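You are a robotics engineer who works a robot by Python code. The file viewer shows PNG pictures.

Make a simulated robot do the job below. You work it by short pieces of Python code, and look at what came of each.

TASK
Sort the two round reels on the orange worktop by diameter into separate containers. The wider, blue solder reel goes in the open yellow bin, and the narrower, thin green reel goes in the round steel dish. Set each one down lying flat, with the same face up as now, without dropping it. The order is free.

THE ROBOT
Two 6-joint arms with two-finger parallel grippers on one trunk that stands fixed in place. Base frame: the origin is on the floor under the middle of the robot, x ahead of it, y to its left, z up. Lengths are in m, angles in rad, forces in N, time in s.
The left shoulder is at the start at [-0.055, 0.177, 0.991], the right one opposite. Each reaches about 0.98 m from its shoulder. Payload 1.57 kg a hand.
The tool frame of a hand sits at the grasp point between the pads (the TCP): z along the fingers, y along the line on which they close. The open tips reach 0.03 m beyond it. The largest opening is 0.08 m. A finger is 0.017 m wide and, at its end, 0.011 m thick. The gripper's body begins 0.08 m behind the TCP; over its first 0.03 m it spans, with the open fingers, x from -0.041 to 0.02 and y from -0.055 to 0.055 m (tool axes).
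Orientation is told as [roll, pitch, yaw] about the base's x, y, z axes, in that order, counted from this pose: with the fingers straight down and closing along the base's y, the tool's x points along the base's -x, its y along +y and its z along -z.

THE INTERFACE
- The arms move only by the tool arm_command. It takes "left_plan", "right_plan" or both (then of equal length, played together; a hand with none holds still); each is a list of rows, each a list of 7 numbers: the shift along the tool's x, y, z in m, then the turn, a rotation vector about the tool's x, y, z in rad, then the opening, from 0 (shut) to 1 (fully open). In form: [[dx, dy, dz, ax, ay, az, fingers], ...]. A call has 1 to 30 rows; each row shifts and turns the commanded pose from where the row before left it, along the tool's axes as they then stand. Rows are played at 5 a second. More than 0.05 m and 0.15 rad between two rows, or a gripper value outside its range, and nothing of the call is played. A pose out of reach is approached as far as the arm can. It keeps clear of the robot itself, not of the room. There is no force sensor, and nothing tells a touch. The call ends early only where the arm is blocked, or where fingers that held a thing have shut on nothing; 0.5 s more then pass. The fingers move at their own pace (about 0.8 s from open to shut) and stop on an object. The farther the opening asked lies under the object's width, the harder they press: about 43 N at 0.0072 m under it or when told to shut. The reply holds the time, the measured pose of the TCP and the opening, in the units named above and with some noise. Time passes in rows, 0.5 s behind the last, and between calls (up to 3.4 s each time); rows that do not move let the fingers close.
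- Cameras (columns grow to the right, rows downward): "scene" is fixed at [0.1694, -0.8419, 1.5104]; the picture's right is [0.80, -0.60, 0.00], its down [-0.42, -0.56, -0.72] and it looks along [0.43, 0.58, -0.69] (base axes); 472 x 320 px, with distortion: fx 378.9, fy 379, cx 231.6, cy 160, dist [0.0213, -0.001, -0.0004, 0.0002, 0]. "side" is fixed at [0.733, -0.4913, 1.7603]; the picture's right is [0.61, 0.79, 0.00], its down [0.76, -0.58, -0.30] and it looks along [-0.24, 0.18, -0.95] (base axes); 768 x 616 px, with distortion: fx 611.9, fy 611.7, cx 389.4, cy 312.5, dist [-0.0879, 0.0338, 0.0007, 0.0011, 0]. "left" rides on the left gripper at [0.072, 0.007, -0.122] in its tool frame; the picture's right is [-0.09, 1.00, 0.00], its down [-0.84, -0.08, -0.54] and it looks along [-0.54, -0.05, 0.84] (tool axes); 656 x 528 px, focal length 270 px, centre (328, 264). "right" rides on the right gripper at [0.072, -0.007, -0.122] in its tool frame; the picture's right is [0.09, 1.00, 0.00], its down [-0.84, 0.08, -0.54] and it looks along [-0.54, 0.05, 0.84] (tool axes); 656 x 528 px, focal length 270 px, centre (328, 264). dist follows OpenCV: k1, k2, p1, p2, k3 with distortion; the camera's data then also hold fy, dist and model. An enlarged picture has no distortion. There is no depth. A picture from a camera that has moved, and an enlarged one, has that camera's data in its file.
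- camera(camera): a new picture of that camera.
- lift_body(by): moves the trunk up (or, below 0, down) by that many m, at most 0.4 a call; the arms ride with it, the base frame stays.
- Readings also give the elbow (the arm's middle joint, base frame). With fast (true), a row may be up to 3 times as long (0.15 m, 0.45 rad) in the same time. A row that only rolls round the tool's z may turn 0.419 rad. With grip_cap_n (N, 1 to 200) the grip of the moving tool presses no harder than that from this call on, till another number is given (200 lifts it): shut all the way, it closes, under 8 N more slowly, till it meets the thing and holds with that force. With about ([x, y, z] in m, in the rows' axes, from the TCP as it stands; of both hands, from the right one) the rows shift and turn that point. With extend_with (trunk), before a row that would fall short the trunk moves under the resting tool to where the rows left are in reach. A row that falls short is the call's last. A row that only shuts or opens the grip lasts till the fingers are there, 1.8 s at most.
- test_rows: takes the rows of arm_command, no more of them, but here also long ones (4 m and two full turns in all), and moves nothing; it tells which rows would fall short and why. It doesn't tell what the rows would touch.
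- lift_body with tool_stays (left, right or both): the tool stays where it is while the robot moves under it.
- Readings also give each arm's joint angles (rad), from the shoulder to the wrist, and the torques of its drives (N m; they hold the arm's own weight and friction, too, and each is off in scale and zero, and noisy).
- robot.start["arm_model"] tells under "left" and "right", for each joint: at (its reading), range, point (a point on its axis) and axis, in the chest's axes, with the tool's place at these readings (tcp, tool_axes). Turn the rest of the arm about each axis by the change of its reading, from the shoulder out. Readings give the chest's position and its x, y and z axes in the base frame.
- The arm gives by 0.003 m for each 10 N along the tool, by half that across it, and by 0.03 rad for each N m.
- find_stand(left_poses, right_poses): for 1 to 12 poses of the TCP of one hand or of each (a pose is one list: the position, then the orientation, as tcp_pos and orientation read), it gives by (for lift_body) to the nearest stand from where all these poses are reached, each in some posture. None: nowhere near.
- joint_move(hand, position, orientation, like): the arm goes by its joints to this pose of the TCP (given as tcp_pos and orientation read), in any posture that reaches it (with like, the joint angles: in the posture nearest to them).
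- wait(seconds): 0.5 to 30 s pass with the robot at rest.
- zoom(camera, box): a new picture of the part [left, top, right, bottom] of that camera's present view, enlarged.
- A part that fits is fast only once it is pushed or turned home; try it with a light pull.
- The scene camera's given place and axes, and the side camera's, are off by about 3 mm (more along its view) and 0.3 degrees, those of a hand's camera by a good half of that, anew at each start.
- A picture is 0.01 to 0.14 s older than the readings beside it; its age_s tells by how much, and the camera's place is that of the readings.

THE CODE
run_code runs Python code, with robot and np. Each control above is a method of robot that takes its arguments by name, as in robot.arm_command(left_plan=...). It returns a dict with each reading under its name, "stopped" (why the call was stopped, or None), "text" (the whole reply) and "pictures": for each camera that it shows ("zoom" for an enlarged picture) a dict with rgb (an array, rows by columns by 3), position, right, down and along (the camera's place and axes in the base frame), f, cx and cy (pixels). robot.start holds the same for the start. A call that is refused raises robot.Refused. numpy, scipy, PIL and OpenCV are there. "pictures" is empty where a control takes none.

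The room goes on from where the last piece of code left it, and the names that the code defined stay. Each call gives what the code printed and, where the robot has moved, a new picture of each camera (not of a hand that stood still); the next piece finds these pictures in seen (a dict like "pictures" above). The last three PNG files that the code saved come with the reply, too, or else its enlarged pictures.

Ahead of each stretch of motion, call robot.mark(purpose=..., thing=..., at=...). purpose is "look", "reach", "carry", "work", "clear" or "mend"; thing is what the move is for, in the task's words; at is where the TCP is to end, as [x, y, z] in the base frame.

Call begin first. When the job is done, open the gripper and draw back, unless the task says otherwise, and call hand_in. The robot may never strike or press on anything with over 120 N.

Request:
begin()

```text
The code runs in /workdir/runs/start0.
clock: 0.0
left_tcp_pos: [0.4962, -0.0557, 1.1083]
left_orientation: [0.0, -0.001, -0.001]
left_gripper_width: 0.0799
left_joint angles: [-0.436, 0.443, 0.0, 1.243, -0.061, 1.44, 0.44]
left_joint torques: [-0.21, -20.43, 0.54, -12.0, 0.29, 0.06, 0.15]
left_elbow: [0.1221, 0.1132, 1.2798]
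right_tcp_pos: [0.3221, -0.3257, 1.0917]
right_orientation: [0.0, 0.001, 0.0]
right_gripper_width: 0.0799
right_joint angles: [0.428, -0.161, 0.0, 1.468, 0.059, 1.44, -0.431]
right_joint torques: [0.73, -9.84, 0.26, -10.28, -0.05, 0.06, 0.01]
right_elbow: [-0.0575, -0.1551, 1.333]
trunk travel left (down, up): [-0.273, 0.055]
chest position: [-0.0847, 0.0, 0.9948]
chest axes: [[0.9897, -0.0002, -0.1434], [0.0002, 1.0, 0.0], [0.1434, 0.0, 0.9897]]
at 0 s; pictures: scene, right, left, side
```

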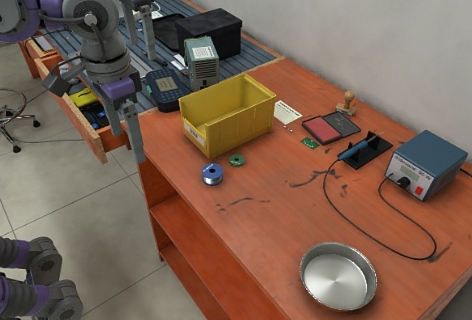

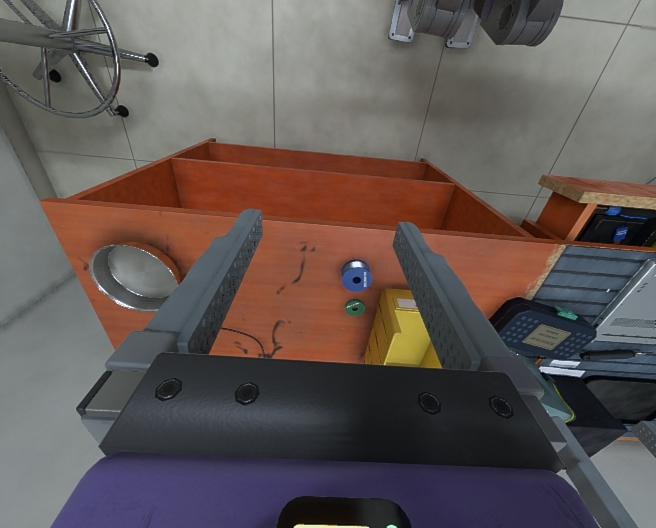

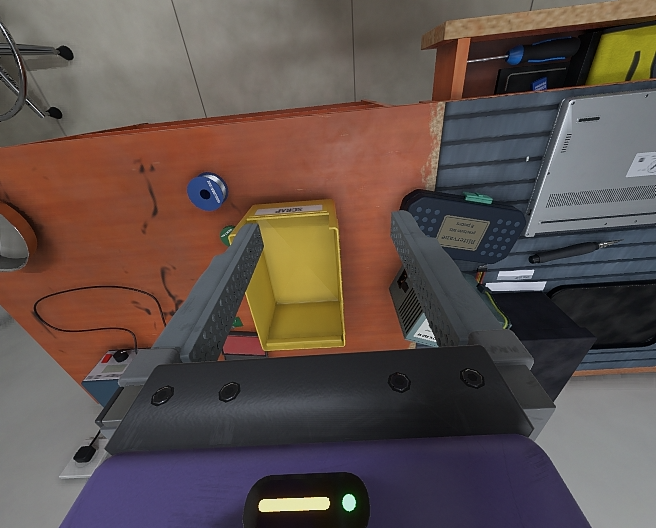

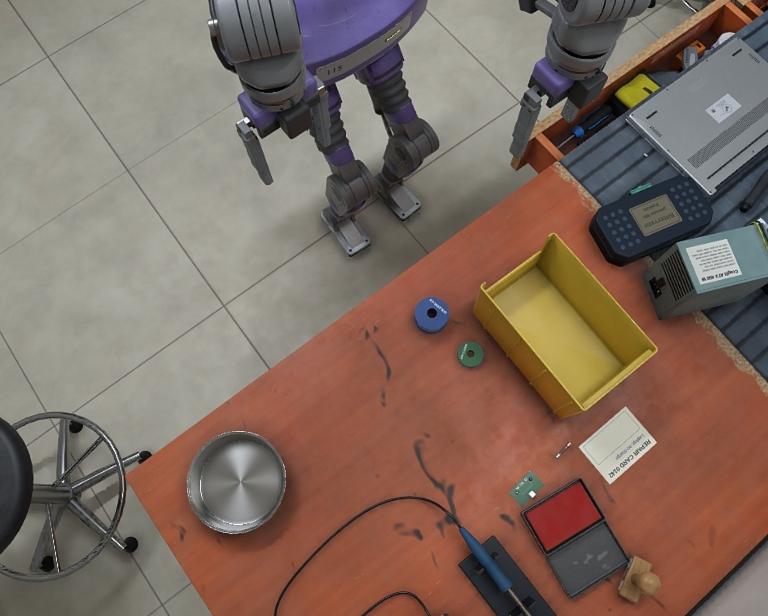

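```python
from PIL import Image
print({k:v for k,v in robot.start.items() if k not in('pictures','text')})
for c,p in robot.start['pictures'].items():
    print(c,{k:v for k,v in p.items() if k!='rgb'})
Z={}
Z['side']=robot.zoom(camera='side',box=[390,270,518,385])['pictures']['zoom']
Z['scene']=robot.zoom(camera='scene',box=[185,135,265,195])['pictures']['zoom']
Z['right']=robot.zoom(camera='right',box=[300,240,415,335])['pictures']['zoom']
for c,p in Z.items():
    print(c,p['rgb'].shape,{k:v for k,v in p.items() if k!='rgb'})
    Image.fromarray(p['rgb']).save(f'z_{c}.png')
```

```text
{'stopped': None, 'clock': 0.0, 'left_tcp_pos': [0.4962, -0.0557, 1.1083], 'left_orientation': [0.0, -0.001, -0.001], 'left_gripper_width': 0.0799, 'left_joint angles': [-0.436, 0.443, 0.0, 1.243, -0.061, 1.44, 0.44], 'left_joint torques': [-0.21, -20.43, 0.54, -12.0, 0.29, 0.06, 0.15], 'left_elbow': [0.1221, 0.1132, 1.2798], 'right_tcp_pos': [0.3221, -0.3257, 1.0917], 'right_orientation': [0.0, 0.001, 0.0], 'right_gripper_width': 0.0799, 'right_joint angles': [0.428, -0.161, 0.0, 1.468, 0.059, 1.44, -0.431], 'right_joint torques': [0.73, -9.84, 0.26, -10.28, -0.05, 0.06, 0.01], 'right_elbow': [-0.0575, -0.1551, 1.333], 'trunk travel left (down, up)': [-0.273, 0.055], 'chest position': [-0.0847, 0.0, 0.9948], 'chest axes': [[0.9897, -0.0002, -0.1434], [0.0002, 1.0, 0.0], [0.1434, 0.0, 0.9897]], 'arm_model': {'left': {'at': [-0.43563, 0.44384, 0.0, 1.2425, -0.06144, 1.4399, 0.43965], 'range': [[-2.25147, 2.25147], [-0.90757, 1.46608], [0.0, 0.0], [0.48869, 2.9147], [-2.86234, 2.86234], [-2.00713, 2.00713], [-3.00197, 3.00197]], 'point': [[0.03, 0.1766, -0.1619], [0.03, 0.1766, 0.0], [0.0701, 0.1579, 0.093], [0.1636, 0.1144, 0.31], [0.4354, -0.0122, 0.4121], [0.5261, -0.0544, 0.4121], [0.5355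, -0.0544, 0.3478]], 'axis': [[0.0, 0.0, 1.0], [0.0, 0.0, 0.0], [0.0, 0.0, 0.0], [0.0, 0.0, 0.0], [-0.9066, 0.422, 0.0], [0.4213, 0.9049, 0.0613], [-0.1439, -0.0001, 0.9896]], 'slides': [False, False, False, False, False, False, False], 'tcp': [0.5578, -0.0544, 0.1944], 'tool_axes': [[-0.9896, 0.0001, -0.1439], [0.0001, 1.0, 0.0001], [0.1439, 0.0001, -0.9896]]}, 'right': {'at': [0.42813, -0.16109, 0.0, 1.46747, 0.06021, 1.43972, -0.43179], 'range': [[-2.25147, 2.25147], [-0.90757, 1.46608], [0.0, 0.0], [0.48869, 2.9147], [-2.86234, 2.86234], [-2.00713, 2.00713], [-3.00197, 3.00197]], 'point': [[0.03, -0.1766, -0.1619], [0.03, -0.1766, 0.0], [0.015, -0.1697, 0.1016], [-0.0201, -0.1537, 0.3388], [0.2666, -0.2845, 0.3714], [0.3576, -0.326, 0.3714], [0.3669, -0.326, 0.3071]], 'axis': [[0.0, 0.0, -1.0], [0.0, 0.0, 0.0], [0.0, 0.0, 0.0], [0.0, 0.0, 0.0], [0.9098, -0.4151, 0.0], [0.4144, 0.9081, 0.0601], [0.1437, -0.0001, -0.9896]], 'slides': [False, False, False, False, False, False, False], 'tcp': [0.3892, -0.326, 0.1537], 'tool_axes': [[-0.9896, 0.0002, -0.1437], [0.0002, 1.0, 0.0], [0.1437, -0.0001, -0.9896]]}}}
scene {'position': array([ 0.1694, -0.8419,  1.5104]), 'right': array([ 0.8016, -0.5979,  0.    ]), 'down': array([-0.4151, -0.5565, -0.7197]), 'along': array([ 0.4303,  0.5769, -0.6943]), 'f': 378.9, 'cx': 231.6, 'cy': 160.0, 'fy': 379.0, 'dist': array([ 0.0213, -0.001 , -0.0004,  0.0002,  0.    ]), 'model': 'radial', 'age_s': 0.057}
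right {'position': array([ 0.25  , -0.3333,  1.2131]), 'right': array([-0.0919,  0.9958, -0.0013]), 'down': array([0.8371, 0.078 , 0.5415]), 'along': array([ 0.5394,  0.0487, -0.8406]), 'f': 269.5, 'cx': 328.0, 'cy': 264.0, 'age_s': 0.034}
left {'position': array([ 0.4228, -0.0477,  1.2296]), 'right': array([0.0933, 0.9956, 0.0012]), 'down': array([ 0.8364, -0.0791,  0.5424]), 'along': array([ 0.5401, -0.0496, -0.8402]), 'f': 269.5, 'cx': 328.0, 'cy': 264.0, 'age_s': 0.037}
side {'position': array([ 0.733 , -0.4913,  1.7603]), 'right': array([0.6107, 0.7919, 0.    ]), 'down': array([ 0.7555, -0.5827, -0.2994]), 'along': array([-0.2371,  0.1828, -0.9541]), 'f': 611.9, 'cx': 389.4, 'cy': 312.5, 'fy': 611.7, 'dist': array([-0.0879,  0.0338,  0.0007,  0.0011,  0.    ]), 'model': 'radial', 'age_s': 0.055}
side (614, 768, 3) {'position': array([ 0.733 , -0.4913,  1.7603]), 'right': array([0.6107, 0.7919, 0.    ]), 'down': array([ 0.7555, -0.5827, -0.2994]), 'along': array([-0.2371,  0.1828, -0.9541]), 'f': 3253.9, 'cx': 39.0, 'cy': 226.9, 'age_s': 0.055}
scene (319, 472, 3) {'position': array([ 0.1694, -0.8419,  1.5104]), 'right': array([ 0.8016, -0.5979,  0.    ]), 'down': array([-0.4151, -0.5565, -0.7197]), 'along': array([ 0.4303,  0.5769, -0.6943]), 'f': 2013.7, 'cx': 271.1, 'cy': 132.8, 'age_s': 0.057}
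right (528, 656, 3) {'position': array([ 0.25  , -0.3333,  1.2131]), 'right': array([-0.0919,  0.9958, -0.0013]), 'down': array([0.8371, 0.078 , 0.5415]), 'along': array([ 0.5394,  0.0487, -0.8406]), 'f': 1497.9, 'cx': 164.0, 'cy': 133.4, 'age_s': 0.034}
at 0 s; pictures: z_side.png, z_scene.png, z_right.png
```

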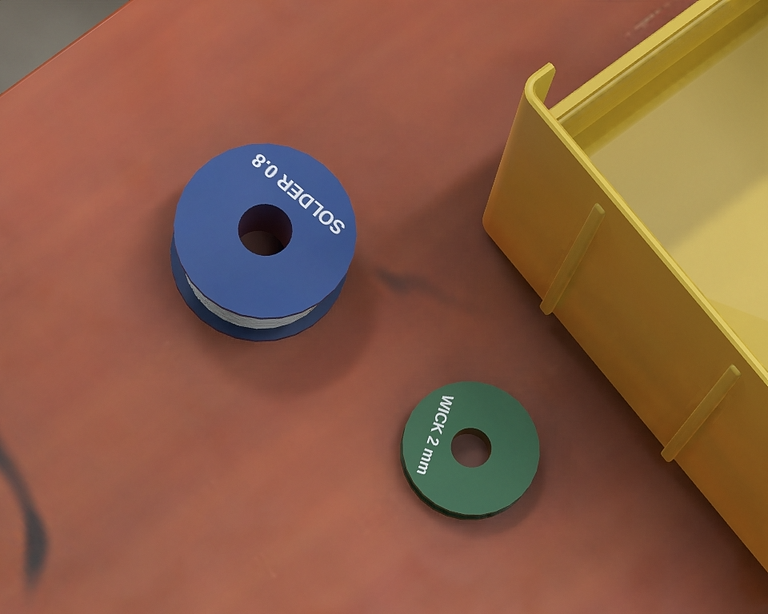

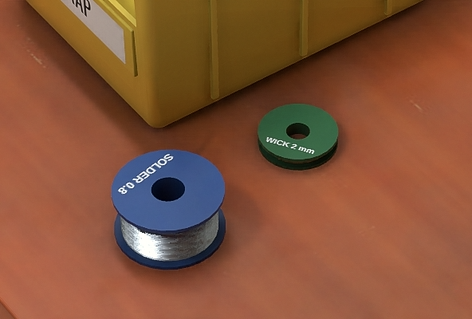

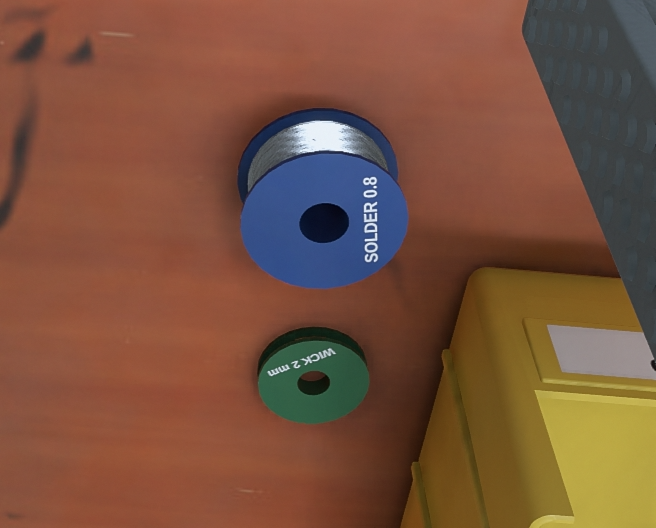

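```python
import cv2
def ray(p,u,v):
    x=(u-p['cx'])/p['f']; y=(v-p['cy'])/p.get('fy',p['f'])
    if 'dist' in p and p['dist'] is not None:
        K=np.array([[p['f'],0,p['cx']],[0,p.get('fy',p['f']),p['cy']],[0,0,1]])
        x,y=cv2.undistortPoints(np.array([[[u,v]]],float),K,np.array(p['dist']))[0,0]
    d=np.array(p['along'])+x*np.array(p['right'])+y*np.array(p['down'])
    return np.array(p['position']),d/np.linalg.norm(d)
def tri(obs):
    A=np.zeros((3,3));b=np.zeros(3);rs=[]
    for p,u,v in obs:
        o,d=ray(p,u,v);M=np.eye(3)-np.outer(d,d);A+=M;b+=M@o;rs.append((o,M))
    X=np.linalg.solve(A,b)
    return X,[round(float(np.linalg.norm(M@(X-o))),4) for o,M in rs]
def onz(p,u,v,z):
    o,d=ray(p,u,v);return o+d*(z-o[2])/d[2]
def proj(p,X):
    r=np.array(X)-p['position'];z=r@p['along'];x=r@p['right']/z;y=r@p['down']/z
    if 'dist' in p and p['dist'] is not None:
        k1,k2,p1,p2,k3=p['dist'];r2=x*x+y*y;s=1+k1*r2+k2*r2*r2+k3*r2**3
        x,y=x*s+2*p1*x*y+p2*(r2+2*x*x),y*s+p1*(r2+2*y*y)+2*p2*x*y
    return np.array([p['cx']+p['f']*x,p['cy']+p.get('fy',p['f'])*y]).T
np.set_printoptions(precision=4,suppress=True)
print('blue',tri([(Z['side'],265,229),(Z['scene'],168,189),(Z['right'],324,222)]))
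print('green',tri([(Z['side'],471,447),(Z['scene'],298,131),(Z['right'],313.5,383)]))
Z['left']=robot.zoom(camera='left',box=[160,160,270,250])['pictures']['zoom']
Z['sideb']=robot.zoom(camera='side',box=[450,220,690,430])['pictures']['zoom']
Z['sceneb']=robot.zoom(camera='scene',box=[160,60,300,170])['pictures']['zoom']
for c in ['left','sideb','sceneb']:
    im=Image.fromarray(Z[c]['rgb'])
    if c=='sceneb': im=im.resize((im.width*2,im.height*2),Image.LANCZOS)
    im.save(f'z_{c}.png')
```

```text
blue (array([ 0.5409, -0.2547,  0.8059]), [0.0022, 0.0031, 0.0018])
green (array([ 0.6299, -0.2436,  0.7859]), [0.002, 0.0031, 0.0021])
at 0 s; pictures: z_left.png, z_sideb.png, z_sceneb.png
```

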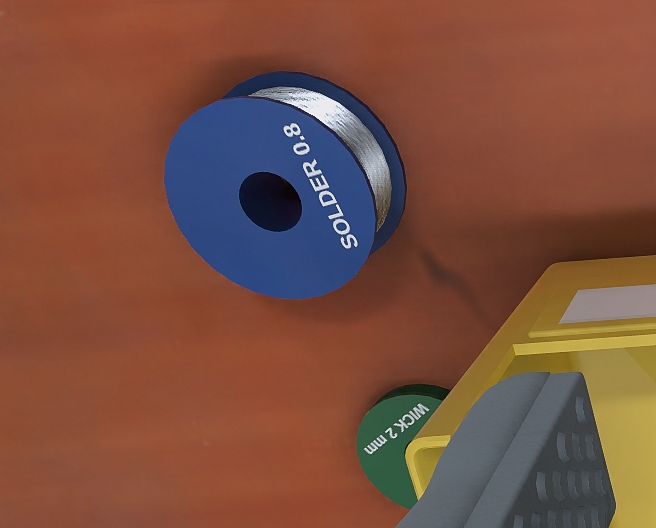

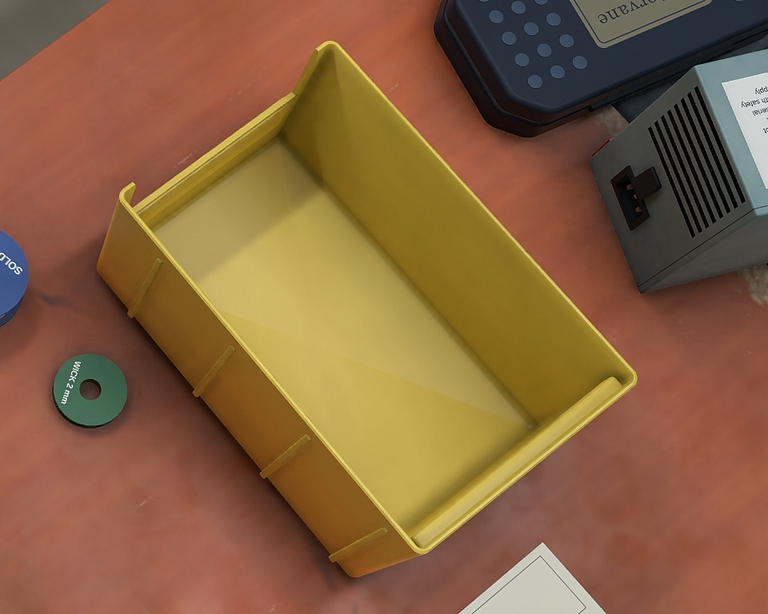

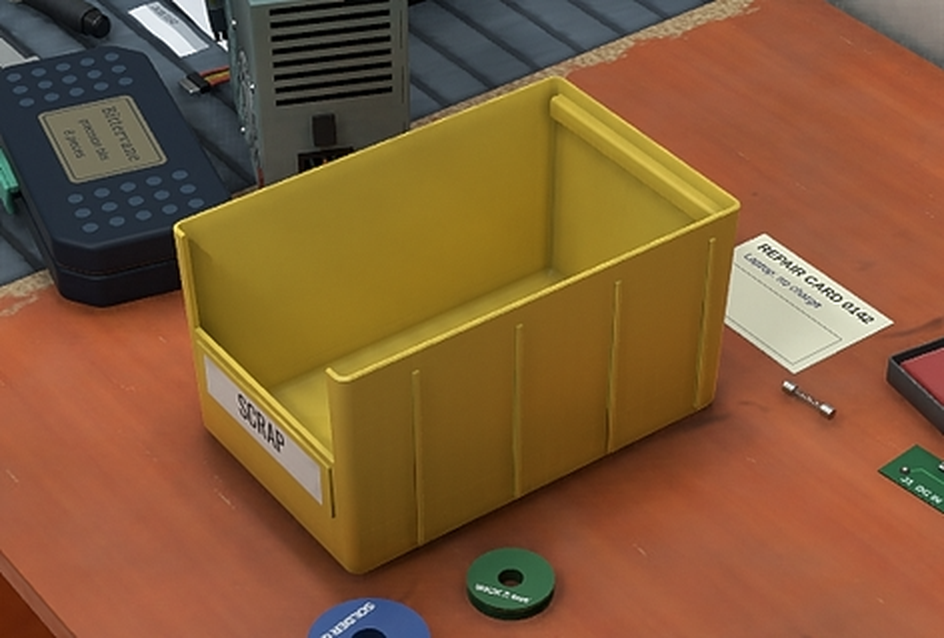

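```python
print('blue',tri([(Z['side'],265,229),(Z['scene'],168,189),(Z['right'],324,222),(Z['left'],270.5,201)]))
print('blue hands',tri([(Z['right'],324,222),(Z['left'],270.5,201)]))
sb,cb=Z['sideb'],Z['sceneb']
for n,a,b in [('near right top',(121,198),(340,379)),('near left top',(330,42),(177,226)),('far left top',(636,379),(555,77)),('far right top',(421,553),(739,206)),('near right bottom',(97,268),(358,573)),('far right bottom',(354,577),(714,404)),('inner far left floor',(535,426),(552,270)),('front lip left',(292,95),(199,329))]:
    print(n,tri([(sb,*a),(cb,b[0]/2,b[1]/2)]))
Z['sided']=robot.zoom(camera='side',box=[165,420,310,545])['pictures']['zoom']
Z['scened']=robot.zoom(camera='scene',box=[285,235,395,318])['pictures']['zoom']
Z['rightd']=robot.zoom(camera='right',box=[75,225,205,325])['pictures']['zoom']
for c in ['sided','scened','rightd']:
    im=Image.fromarray(Z[c]['rgb'])
    if c=='scened': im=im.resize((im.width*2,im.height*2),Image.LANCZOS)
    im.save(f'z_{c}.png')
```

```text
blue (array([ 0.5416, -0.255 ,  0.8066]), [0.0027, 0.003, 0.002, 0.0024])
blue hands (array([ 0.5421, -0.254 ,  0.8079]), [0.0018, 0.0018])
near right top (array([ 0.5727, -0.195 ,  0.9011]), [0.0014, 0.0014])
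near left top (array([ 0.5745, -0.0509,  0.902 ]), [0.003, 0.003])
far left top (array([ 0.8055, -0.0513,  0.8991]), [0.0016, 0.0016])
far right top (array([ 0.8036, -0.1979,  0.8995]), [0.0019, 0.0019])
near right bottom (array([ 0.5758, -0.1939,  0.7809]), [0.0028, 0.0028])
far right bottom (array([ 0.8011, -0.1949,  0.7751]), [0.0028, 0.0028])
inner far left floor (array([ 0.8005, -0.0575,  0.7818]), [0.0029, 0.0029])
front lip left (array([ 0.5751, -0.0608,  0.846 ]), [0.0028, 0.0028])
at 0 s; pictures: z_sided.png, z_scened.png, z_rightd.png
```

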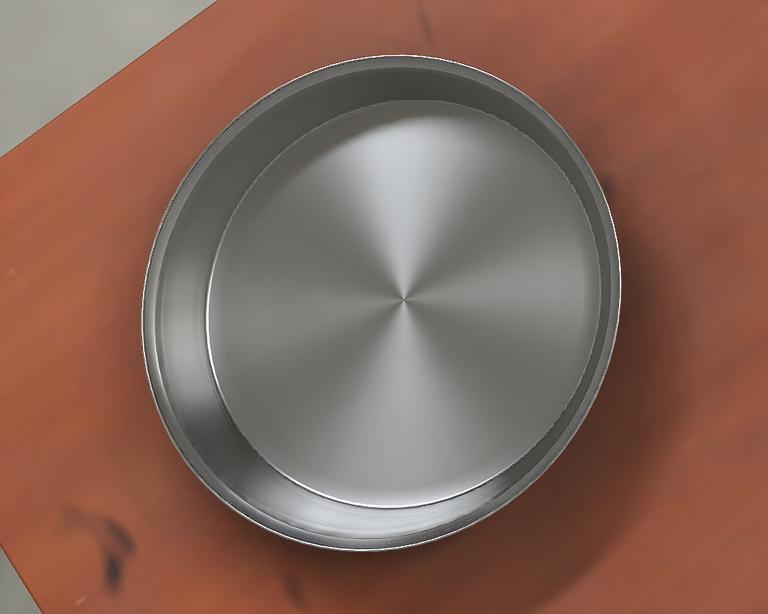

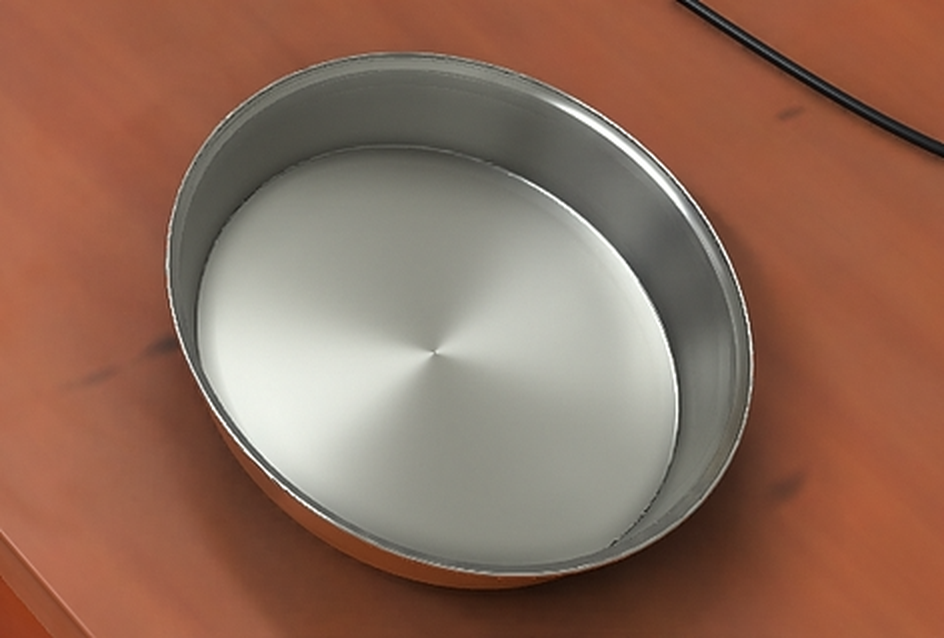

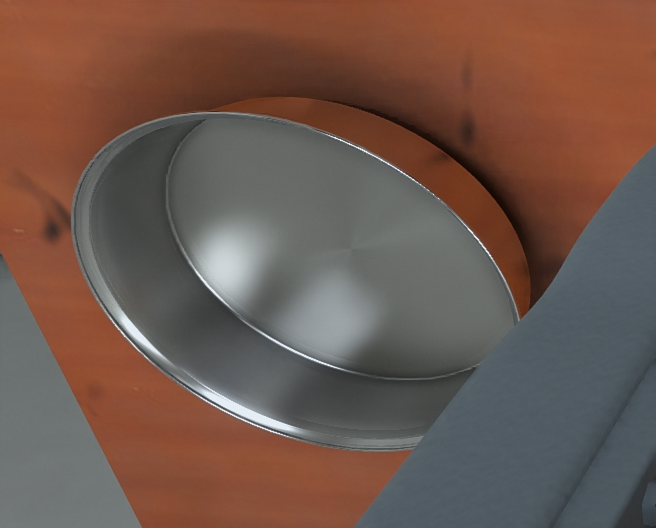

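```python
from scipy.optimize import least_squares
print('dish floor',tri([(Z['sided'],403.5,299.5),(Z['scened'],434/2,352/2),(Z['rightd'],351,249)]))
print('dish floor',tri([(Z['sided'],403.5,299.5),(Z['scened'],434/2,352/2)]))
def circ(p,pts,z):
    P=np.array([onz(p,u,v,z)[:2] for u,v in pts])
    r=least_squares(lambda q:np.linalg.norm(P-q[:2],axis=1)-q[2],[*P.mean(0),0.03])
    return r.x,np.abs(r.fun).max()
for z in (0.81,0.815,0.82,0.825):
    print(z,circ(Z['sided'],[(400,55),(621,285),(365,551),(142,320)],z),circ(Z['scened'],[(195,26),(377,180),(262,288),(83,132)],z))
print('floor',circ(Z['sided'],[(418,100),(600,290),(390,507),(208,315)],0.778))
print('blue top',circ(Z['side'],[(265,143),(356,229),(265,317),(174,230)],0.8066), circ(Z['right'],[(324,152),(408,218),(324,288),(240,220)],0.8066),circ(Z['scene'],[(168,150),(225,190),(168,231),(111,190)],0.8066))
print('green top',circ(Z['side'],[(471,381),(540,447),(471,514),(402.5,447)],0.786),circ(Z['right'],[(313,342),(369.5,381),(313,424),(258,382)],0.786),circ(Z['scene'],[(298,104),(339,132),(298,159.5),(257.5,131)],0.786))
# heights: bottom rims
for z in (0.772,0.774,0.776,0.778,0.78):
    cB=onz(Z['scene'],168,189,0.8066); cG=onz(Z['scene'],298,131,0.786)
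    cB2=onz(Z['right'],324,222,0.8066); cG2=onz(Z['right'],313.5,383,0.786)
    print(z,np.linalg.norm((onz(Z['scene'],170,269,z)-cB)[:2]),np.linalg.norm((onz(Z['right'],320,108,z)-cB2)[:2]),np.linalg.norm((onz(Z['scene'],298,170,z)-cG)[:2]),np.linalg.norm((onz(Z['right'],313,326,z)-cG2)[:2]))
Z['leftb']=robot.zoom(camera='left',box=[200,190,400,360])['pictures']['zoom']
Z['sceneg']=robot.zoom(camera='scene',box=[222,148,252,170])['pictures']['zoom']
Z['rightg']=robot.zoom(camera='right',box=[330,290,380,325])['pictures']['zoom']
for c in ['leftb','sceneg','rightg']:
    Image.fromarray(Z[c]['rgb']).save(f'z_{c}.png')
```

```text
dish floor (array([ 0.5704, -0.6554,  0.7916]), [0.0016, 0.0018, 0.0013])
dish floor (array([ 0.5698, -0.656 ,  0.7932]), [0.0014, 0.0014])
0.81 (array([ 0.5671, -0.6569,  0.0756]), np.float64(1.4565800611265889e-05)) (array([ 0.578 , -0.6539,  0.0758]), np.float64(8.144070869346709e-05))
0.815 (array([ 0.568 , -0.656 ,  0.0752]), np.float64(1.448916272221712e-05)) (array([ 0.5751, -0.6553,  0.0752]), np.float64(8.085932159895837e-05))
0.82 (array([ 0.5688, -0.6551,  0.0748]), np.float64(1.4412524809978566e-05)) (array([ 0.5722, -0.6566,  0.0747]), np.float64(8.027793442101638e-05))
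0.825 (array([ 0.5697, -0.6543,  0.0744]), np.float64(1.43358868955612e-05)) (array([ 0.5693, -0.658 ,  0.0742]), np.float64(7.969654724510056e-05))
floor (array([ 0.5666, -0.6571,  0.064 ]), np.float64(8.624613884641863e-05))
blue top (array([ 0.539 , -0.2541,  0.028 ]), np.float64(2.4616379781208092e-05)) (array([ 0.5411, -0.2531,  0.0282]), np.float64(4.567055377540166e-05)) (array([ 0.5412, -0.2591,  0.0278]), np.float64(7.547013270690558e-05))
green top (array([ 0.6282, -0.2427,  0.0211]), np.float64(7.006905035939967e-05)) (array([ 0.6315, -0.2415,  0.021 ]), np.float64(0.00020286265127941391)) (array([ 0.6303, -0.2475,  0.0209]), np.float64(0.0001970290484573818))
0.772 0.021356190380410065 0.023548175544313175 0.014597827800196287 0.016291025437685396
0.774 0.023170155294652675 0.024787106415312406 0.016595864605732535 0.017976722297118147
0.776 0.024984412647630492 0.026028485871916435 0.018593963692260792 0.019665635965589352
0.778 0.02679890304603122 0.027271979548382473 0.020592106929989154 0.021357003300122485
0.78 0.0286135821551382 0.028517310875195174 0.022590282603207577 0.023050284176963812
at 0 s; pictures: z_leftb.png, z_sceneg.png, z_rightg.png
```

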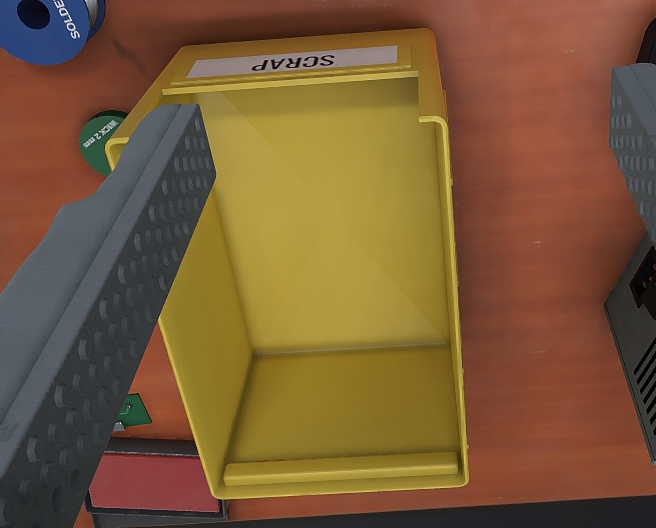

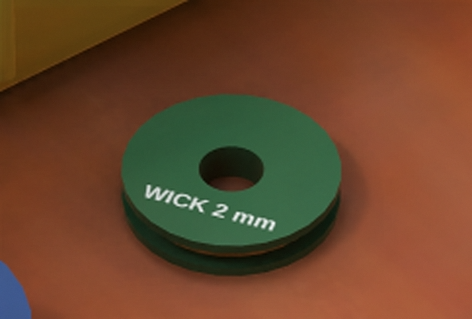

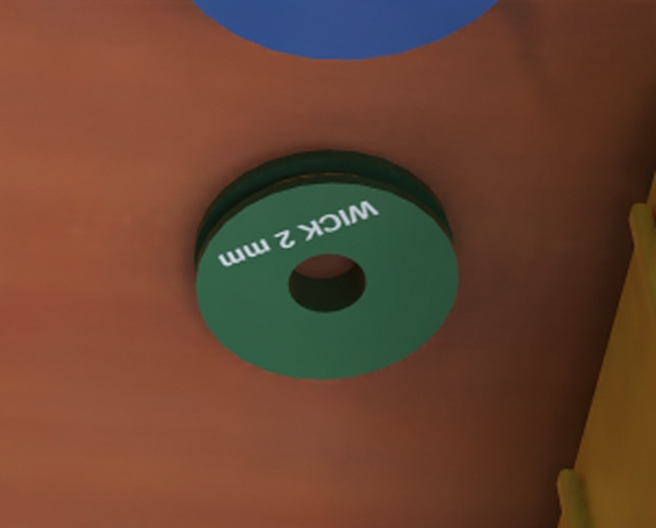

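```python
h=np.pi/2
print(robot.find_stand(left_poses=[[0.541,-0.254,0.812,0,0,0.7],[0.541,-0.254,0.96,0,0,0.7],[0.67,-0.124,0.96,0,0,0],[0.67,-0.124,0.815,0,0,0]])['text'])
print(robot.find_stand(right_poses=[[0.63,-0.243,0.81,0.1,0,h],[0.63,-0.243,0.9,0.1,0,h],[0.57,-0.655,0.89,0,0,0],[0.57,-0.655,0.82,0,0,0]])['text'])
print(robot.find_stand(left_poses=[[0.541,-0.254,0.812,0,0,0.7],[0.541,-0.254,0.96,0,0,0.7],[0.67,-0.124,0.96,0,0,0],[0.67,-0.124,0.815,0,0,0]],right_poses=[[0.63,-0.243,0.81,0,0,h],[0.63,-0.243,0.9,0,0,h],[0.57,-0.655,0.89,0,0,0],[0.57,-0.655,0.82,0,0,0]])['text'])
Z['g1']=robot.zoom(camera='scene',box=[30,30,210,175])['pictures']['zoom']
Z['g2']=robot.zoom(camera='side',box=[200,40,380,195])['pictures']['zoom']
Z['g3']=robot.zoom(camera='side',box=[480,10,660,165])['pictures']['zoom']
for c in ['g1','g2','g3']:
    im=Image.fromarray(Z[c]['rgb'])
    if c=='g1': im=im.resize((im.width*2,im.height*2),Image.LANCZOS)
    im.save(f'z_{c}.png')
```

```text
by: None
by: None
by: None
at 0 s; pictures: scene, side, z_g1.png, z_g2.png, z_g3.png
```

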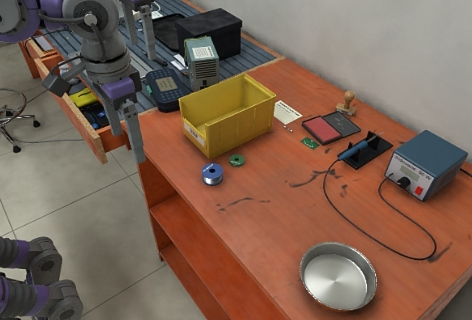

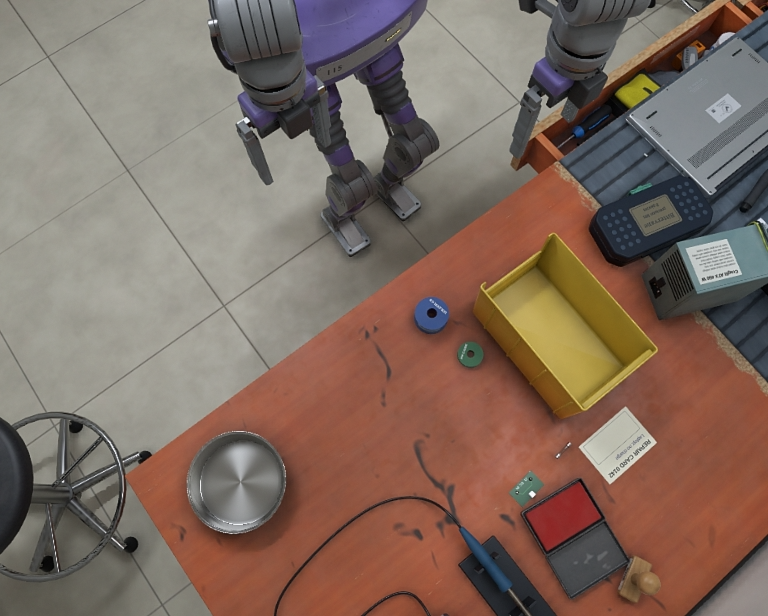

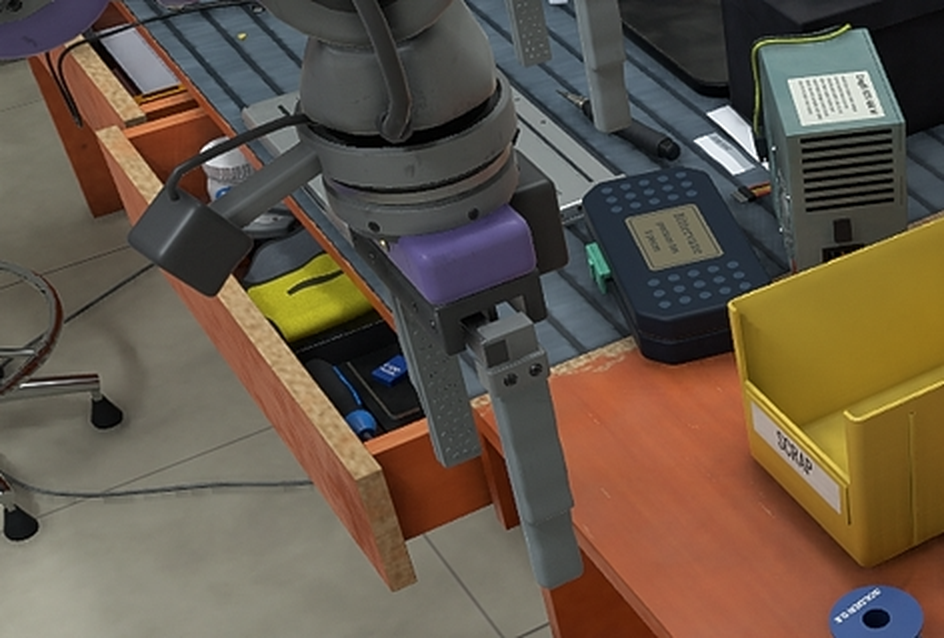

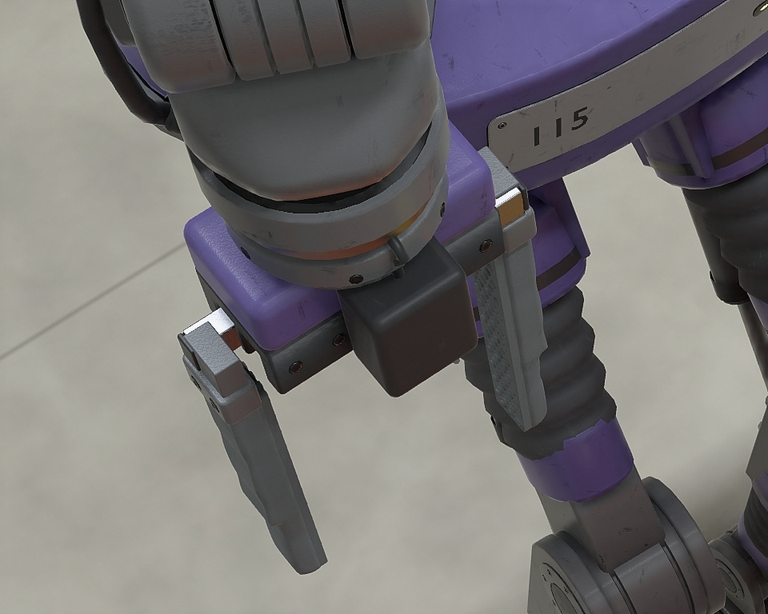

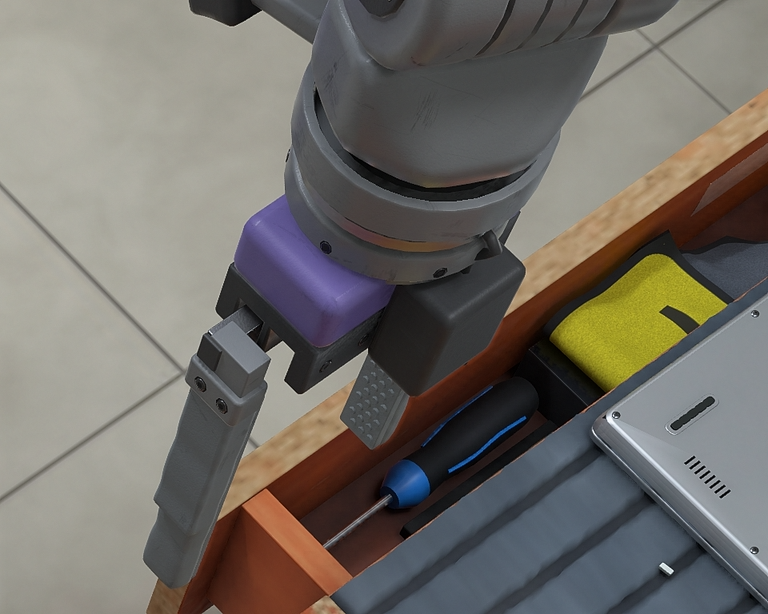

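```python
def fs(hand,*poses):
    r=robot.find_stand(**{hand+'_poses':[list(map(float,p)) for p in poses]}); return r.get('by',r['text'])
for hand in('left','right'):
    for p in [[0.541,-0.254,0.812,0,0,0.7],[0.541,-0.254,0.812,0,0,0],[0.541,-0.254,0.96,0,0,0.7],[0.67,-0.124,0.96,0,0,0],[0.67,-0.124,0.815,0,0,0],[0.63,-0.124,0.96,0,0,0],[0.63,-0.124,0.9,0,0,0],[0.63,-0.124,0.815,0,0,0],[0.63,-0.243,0.81,0,0,h],[0.63,-0.243,0.81,0,0,-h],[0.63,-0.243,0.9,0,0,-h],[0.57,-0.655,0.89,0,0,-0.7],[0.57,-0.655,0.82,0,0,-0.7],[0.55,-0.64,0.82,0,0,-0.7],[0.55,-0.64,0.87,0,0,-0.7]]:
        print(hand,np.round(p,3),fs(hand,p))
```

```text
left [ 0.541 -0.254  0.812  0.     0.     0.7  ] None
left [ 0.541 -0.254  0.812  0.     0.     0.   ] None
left [ 0.541 -0.254  0.96   0.     0.     0.7  ] None
left [ 0.67  -0.124  0.96   0.     0.     0.   ] None
left [ 0.67  -0.124  0.815  0.     0.     0.   ] None
left [ 0.63  -0.124  0.96   0.     0.     0.   ] None
left [ 0.63  -0.124  0.9    0.     0.     0.   ] None
left [ 0.63  -0.124  0.815  0.     0.     0.   ] None
left [ 0.63  -0.243  0.81   0.     0.     1.571] None
left [ 0.63  -0.243  0.81   0.     0.    -1.571] None
left [ 0.63  -0.243  0.9    0.     0.    -1.571] None
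left [ 0.57  -0.655  0.89   0.     0.    -0.7  ] None
left [ 0.57  -0.655  0.82   0.     0.    -0.7  ] None
left [ 0.55 -0.64  0.82  0.    0.   -0.7 ] None
left [ 0.55 -0.64  0.87  0.    0.   -0.7 ] None
right [ 0.541 -0.254  0.812  0.     0.     0.7  ] 0.0
right [ 0.541 -0.254  0.812  0.     0.     0.   ] 0.0
right [ 0.541 -0.254  0.96   0.     0.     0.7  ] 0.0
right [ 0.67  -0.124  0.96   0.     0.     0.   ] None
right [ 0.67  -0.124  0.815  0.     0.     0.   ] None
right [ 0.63  -0.124  0.96   0.     0.     0.   ] None
right [ 0.63  -0.124  0.9    0.     0.     0.   ] None
right [ 0.63  -0.124  0.815  0.     0.     0.   ] None
right [ 0.63  -0.243  0.81   0.     0.     1.571] 0.0
right [ 0.63  -0.243  0.81   0.     0.    -1.571] 0.0
right [ 0.63  -0.243  0.9    0.     0.    -1.571] 0.0
right [ 0.57  -0.655  0.89   0.     0.    -0.7  ] None
right [ 0.57  -0.655  0.82   0.     0.    -0.7  ] None
right [ 0.55 -0.64  0.82  0.    0.   -0.7 ] None
right [ 0.55 -0.64  0.87  0.    0.   -0.7 ] None
at 0 s; pictures: scene, side
```

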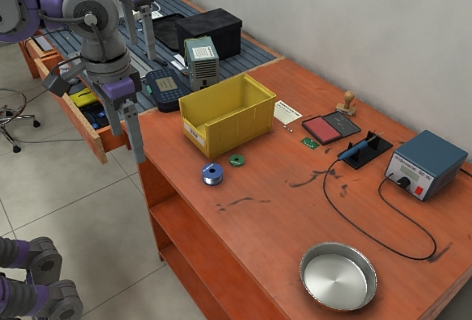

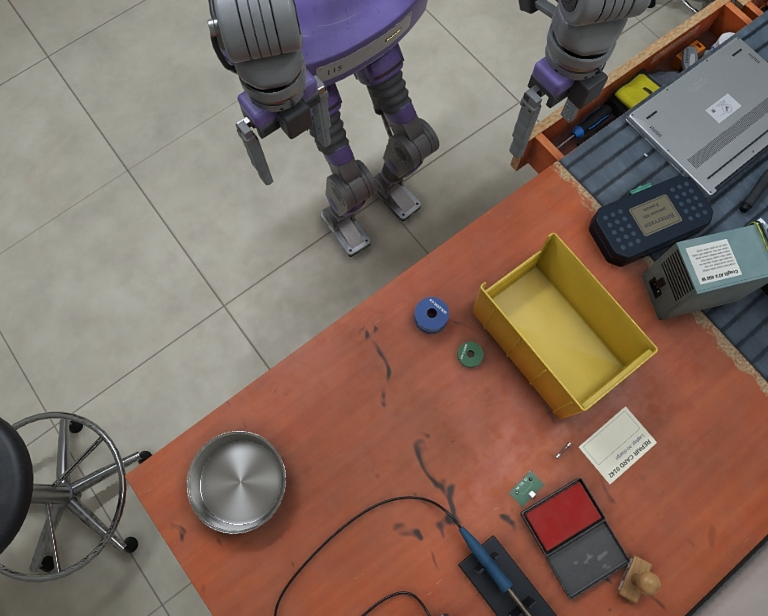

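```python
from scipy.spatial.transform import Rotation as Rot, Slerp
R0=np.diag([-1.,1,-1])
def RR(rpy): return Rot.from_euler('xyz',rpy).as_matrix()@R0
def rpy(R): return Rot.from_matrix(R@R0).as_euler('xyz')
state=dict(robot.start)
cur={s:(np.array(state[s+'_tcp_pos']),RR([0,0,0])) for s in('left','right')}
def rows_from(p0,Ra,poses):
    rows=[]
    for p,R,g in poses:
        rows.append([*map(float,Ra.T@(np.array(p)-p0)),*map(float,Rot.from_matrix(Ra.T@R).as_rotvec()),float(g)]);p0=np.array(p);Ra=R
    return rows
def test(hand,*ps):
    r=robot.test_rows(**{hand+'_plan':rows_from(*cur[hand],[(p[:3],RR(p[3:6]),1) for p in ps])});return r['text']
print(test('right',[0.541,-0.254,0.96,0,0,0],[0.65,-0.124,0.96,0,0,0]))
print(test('right',[0.541,-0.254,0.96,0,0,0],[0.65,-0.124,0.815,0,0,0]))
print(test('right',[0.57,-0.655,0.82,0,0,-0.7]))
print(test('left',[0.64,-0.124,0.815,0,0,0]))
print(test('left',[0.541,-0.254,0.815,0,0,0]))
```

```text
right hand would fall short: row 2 (row 2: the arm would meet the other arm; short by 0.032 m and 0.0 rad; no clear posture reaches the last pose from here; it does with the tool turned by [0.192, -0.192, 0.0] rad about the base axes; with extend_with the robot looks for a place from which the rows are in reach)
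right hand would fall short: row 2 (row 2: the arm would meet the other arm; short by 0.035 m and 0.0 rad; the last pose is in reach with the trunk moved by 0.05 m; with extend_with the robot looks for a place from which the rows are in reach)
right hand would fall short: row 1 (row 1: the arm is stretched; short by 0.041 m and 0.052 rad; no clear posture reaches the last pose from here; it does with the tool turned by [-0.332, -0.401, 0.0] rad about the base axes; with extend_with the robot looks for a place from which the rows are in reach)
every row is in reach
every row is in reach
at 0 s; pictures: scene, side
```

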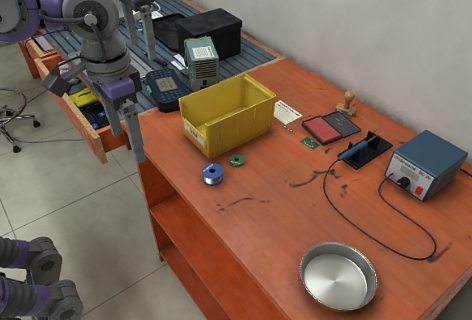

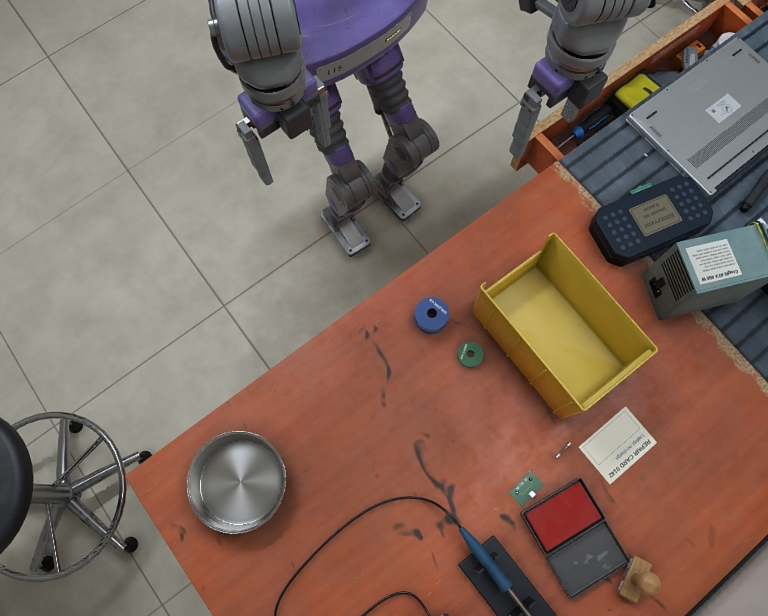

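```python
def tipPose(tip,o): 
    R=RR(o); return [*(np.array(tip)-0.03*R[:,2]),*o]
for off in (0,0.015,0.025):
  for th in (0.1,0.15,0.2,0.25,0.3,0.35,0.4):
    c=np.array([0.570,-0.6555])+off*np.array([-0.79,0.61])
    a=tipPose([*c,0.85],[0,-th,-0.6]);b=tipPose([*c,0.795],[0,-th,-0.6])
    print(off,th,test('right',a,b)[:110],fs('right',a,b))
for yaw in(0.3,0.5,0.7):
    print(test('left',[0.541,-0.254,0.92,0,0,yaw],[0.541,-0.254,0.812,0,0,yaw],[0.541,-0.254,0.96,0,0,yaw],[0.65,-0.124,0.96,0,0,0],[0.65,-0.124,0.815,0,0,0]))
```

```text
0 0.1 right hand would fall short: row 1, 2 (row 1: the arm is stretched; short by 0.02 m and 0.035 rad; the last po None
0 0.15 every row is in reach None
0 0.2 every row is in reach None
0 0.25 every row is in reach None
0 0.3 every row is in reach 0.0
0 0.35 every row is in reach 0.0
0 0.4 every row is in reach 0.0
0.015 0.1 every row is in reach None
0.015 0.15 every row is in reach None
0.015 0.2 every row is in reach None
0.015 0.25 every row is in reach 0.0
0.015 0.3 every row is in reach 0.0
0.015 0.35 every row is in reach 0.0
0.015 0.4 every row is in reach 0.0
0.025 0.1 every row is in reach None
0.025 0.15 every row is in reach None
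0.025 0.2 every row is in reach 0.0
0.025 0.25 every row is in reach 0.0
0.025 0.3 every row is in reach 0.0
0.025 0.35 every row is in reach 0.0
0.025 0.4 every row is in reach 0.0
left hand would fall short: row 3, 4, 5 (row 3: the arm is stretched; short by 0.013 m and 0.0 rad; the last pose is in reach with the trunk moved by 0.05 m; with extend_with the robot looks for a place from which the rows are in reach)
left hand would fall short: row 3, 4, 5 (row 3: the arm is stretched; short by 0.013 m and 0.0 rad; the last pose is in reach with the trunk moved by 0.05 m; with extend_with the robot looks for a place from which the rows are in reach)
left hand would fall short: row 3, 4, 5 (row 3: the arm is stretched; short by 0.013 m and 0.0 rad; the last pose is in reach with the trunk moved by 0.05 m; with extend_with the robot looks for a place from which the rows are in reach)
at 0 s; pictures: scene, side
```

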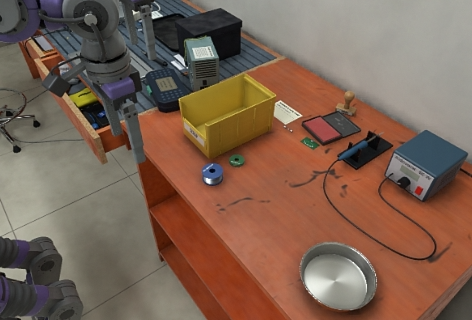

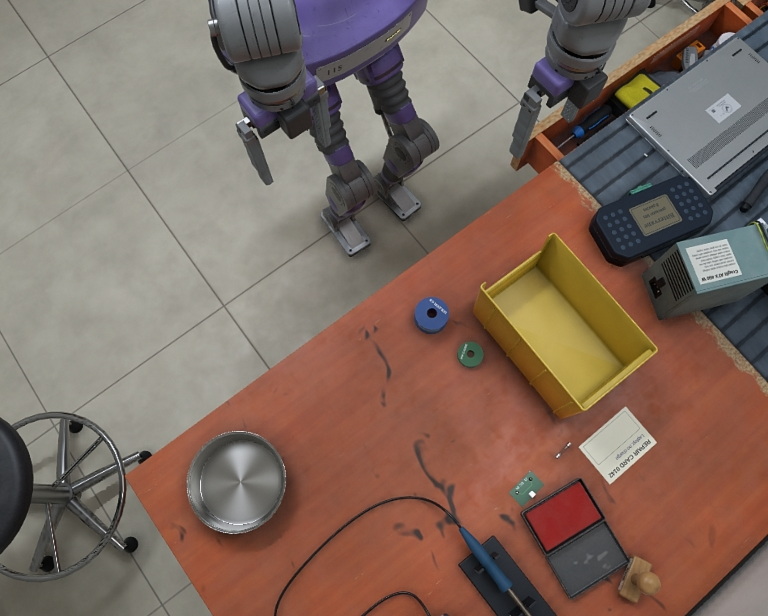

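```python
from scipy.interpolate import BSpline
cmd={s:np.array([*(cur[s][0]+0.03*cur[s][1][:,2]),0,0,0,1.0]) for s in cur}   # tip xyz, rpy, opening
def curve(ctrl,v=0.04,w=0.12,n=None):
    C=np.array(ctrl,float);k=min(2,len(C)-1)
    t=np.r_[[0]*k,np.linspace(0,1,len(C)-k+1),[1]*k]
    P=BSpline(t,C,k)(np.linspace(0,1,600))
    d=np.diff(P,axis=0)
    ds=np.maximum(np.linalg.norm(d[:,:3],axis=1)/v,np.linalg.norm(d[:,3:6],axis=1)/w)+1e-9
    S=np.r_[0,np.cumsum(ds)]
    n=n or max(2,int(np.ceil(S[-1]/0.72)))
    tt=np.linspace(0,1,1001);vel=np.sin(np.clip(np.minimum(tt,1-tt)/0.28,0,1)*np.pi/2)**2+0.05
    s=np.r_[0,np.cumsum((vel[1:]+vel[:-1])/2)];s=s/s[-1]*S[-1]
    sq=np.interp(np.arange(1,n+1)/n,tt,s)
    return np.array([np.interp(sq,S,P[:,j]) for j in range(7)]).T
def torows(hand,Q):
    f=lambda q:(q[:3]-0.03*RR(q[3:6])[:,2],RR(q[3:6]),float(np.clip(q[6],0,1)))
    p0,Ra,_=f(cmd[hand]);return rows_from(p0,Ra,[f(q) for q in Q])
def tcp(q): return [float(x) for x in np.array(q[:3])-0.03*RR(q[3:6])[:,2]]
def go(left=None,right=None,**kw):
    global state
    pl={s+'_plan':torows(s,Q) for s,Q in(('left',left),('right',right)) if Q is not None}
    r=robot.arm_command(**pl,**kw);state=r
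    print('stopped',r['stopped'],'clock',r['clock'])
    for s,Q in(('left',left),('right',right)):
        if Q is not None:
            cmd[s]=np.array(Q[-1]);print(s,'cmd',np.array(tcp(Q[-1])),Q[-1][3:],'meas',r[s+'_tcp_pos'],r[s+'_orientation'],r[s+'_gripper_width'],'\n q',r[s+'_joint angles'],'tau',r[s+'_joint torques'])
    if r['stopped'] or 'short' in r['text']: print(r['text'])
    return r
oB=[0,-0.25,0]
print(test('left',tipPose([0.535,-0.254,0.84],oB),tipPose([0.541,-0.254,0.783],oB),tipPose([0.535,-0.254,0.94],oB),tipPose([0.66,-0.124,0.94],oB),tipPose([0.67,-0.124,0.786],oB),tipPose([0.65,-0.124,0.96],oB),tipPose([0.45,0.05,1.06],oB)))
oG=[0,-0.22,1.35]
print(test('right',tipPose([0.63,-0.25,0.85],oG),tipPose([0.63,-0.243,0.782],oG),tipPose([0.63,-0.26,0.87],oG),tipPose([0.56,-0.648,0.86],[0,-0.22,-0.4]),tipPose([0.56,-0.648,0.795],[0,-0.22,-0.4])))
Q=curve([cmd['left'],[0.52,-0.254,0.94,*oB,1],[0.535,-0.254,0.84,*oB,1]])
print(Q, robot.test_rows(left_plan=torows('left',Q))['text'])
```

```text
every row is in reach
every row is in reach
[[ 0.4966 -0.0591  1.0759  0.     -0.0043  0.      1.    ]
 [ 0.4982 -0.0724  1.0665  0.     -0.021   0.      1.    ]
 [ 0.5013 -0.0971  1.0482  0.     -0.0521  0.      1.    ]
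 [ 0.5052 -0.1256  1.0258  0.     -0.0881  0.      1.    ]
 [ 0.5091 -0.1532  1.0021  0.     -0.1229  0.      1.    ]
 [ 0.5133 -0.1795  0.9769  0.     -0.1561  0.      1.    ]
 [ 0.5177 -0.204   0.9501  0.     -0.187   0.      1.    ]
 [ 0.5224 -0.2257  0.921   0.     -0.2143  0.      1.    ]
 [ 0.5274 -0.243   0.8893  0.     -0.2361  0.      1.    ]
 [ 0.5319 -0.2521  0.8602  0.     -0.2475  0.      1.    ]
 [ 0.5344 -0.2539  0.8441  0.     -0.2499  0.      1.    ]
 [ 0.535  -0.254   0.84    0.     -0.25    0.      1.    ]] every row is in reach
at 0 s; pictures: scene, side
```

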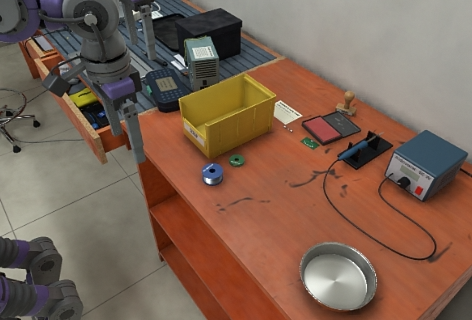

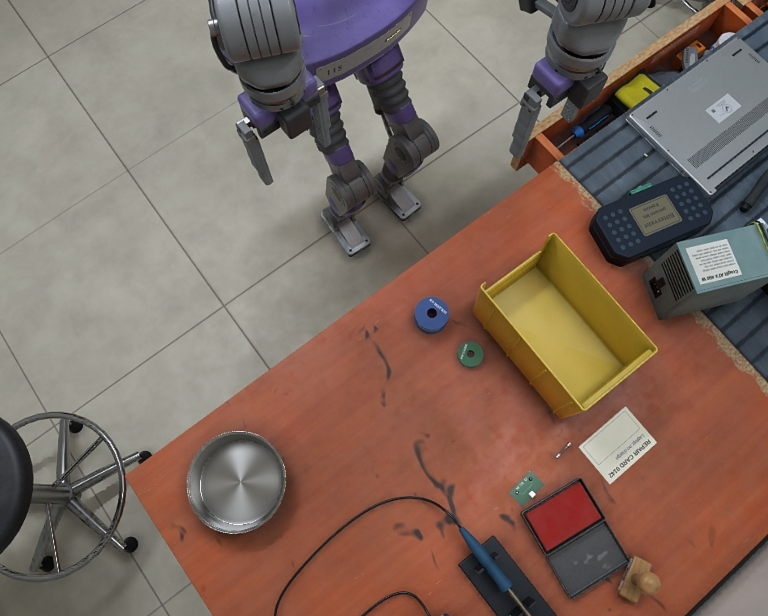

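```python
robot.mark(purpose='reach',thing='blue solder reel',at=tcp(Q[-1]))
r=go(left=Q)
```

```text
stopped None clock 2.7
left cmd [ 0.5276 -0.254   0.8691] [ 0.   -0.25  0.    1.  ] meas [0.5268, -0.2527, 0.8681] [-0.002, -0.251, 0.004] 0.0799 
 q [-0.702, 0.84, 0.0, 1.773, -0.262, 1.272, 0.744] tau [-1.08, -26.15, 0.35, -12.04, 0.21, -0.18, 0.14]
at 3 s; pictures: scene, left, side
```

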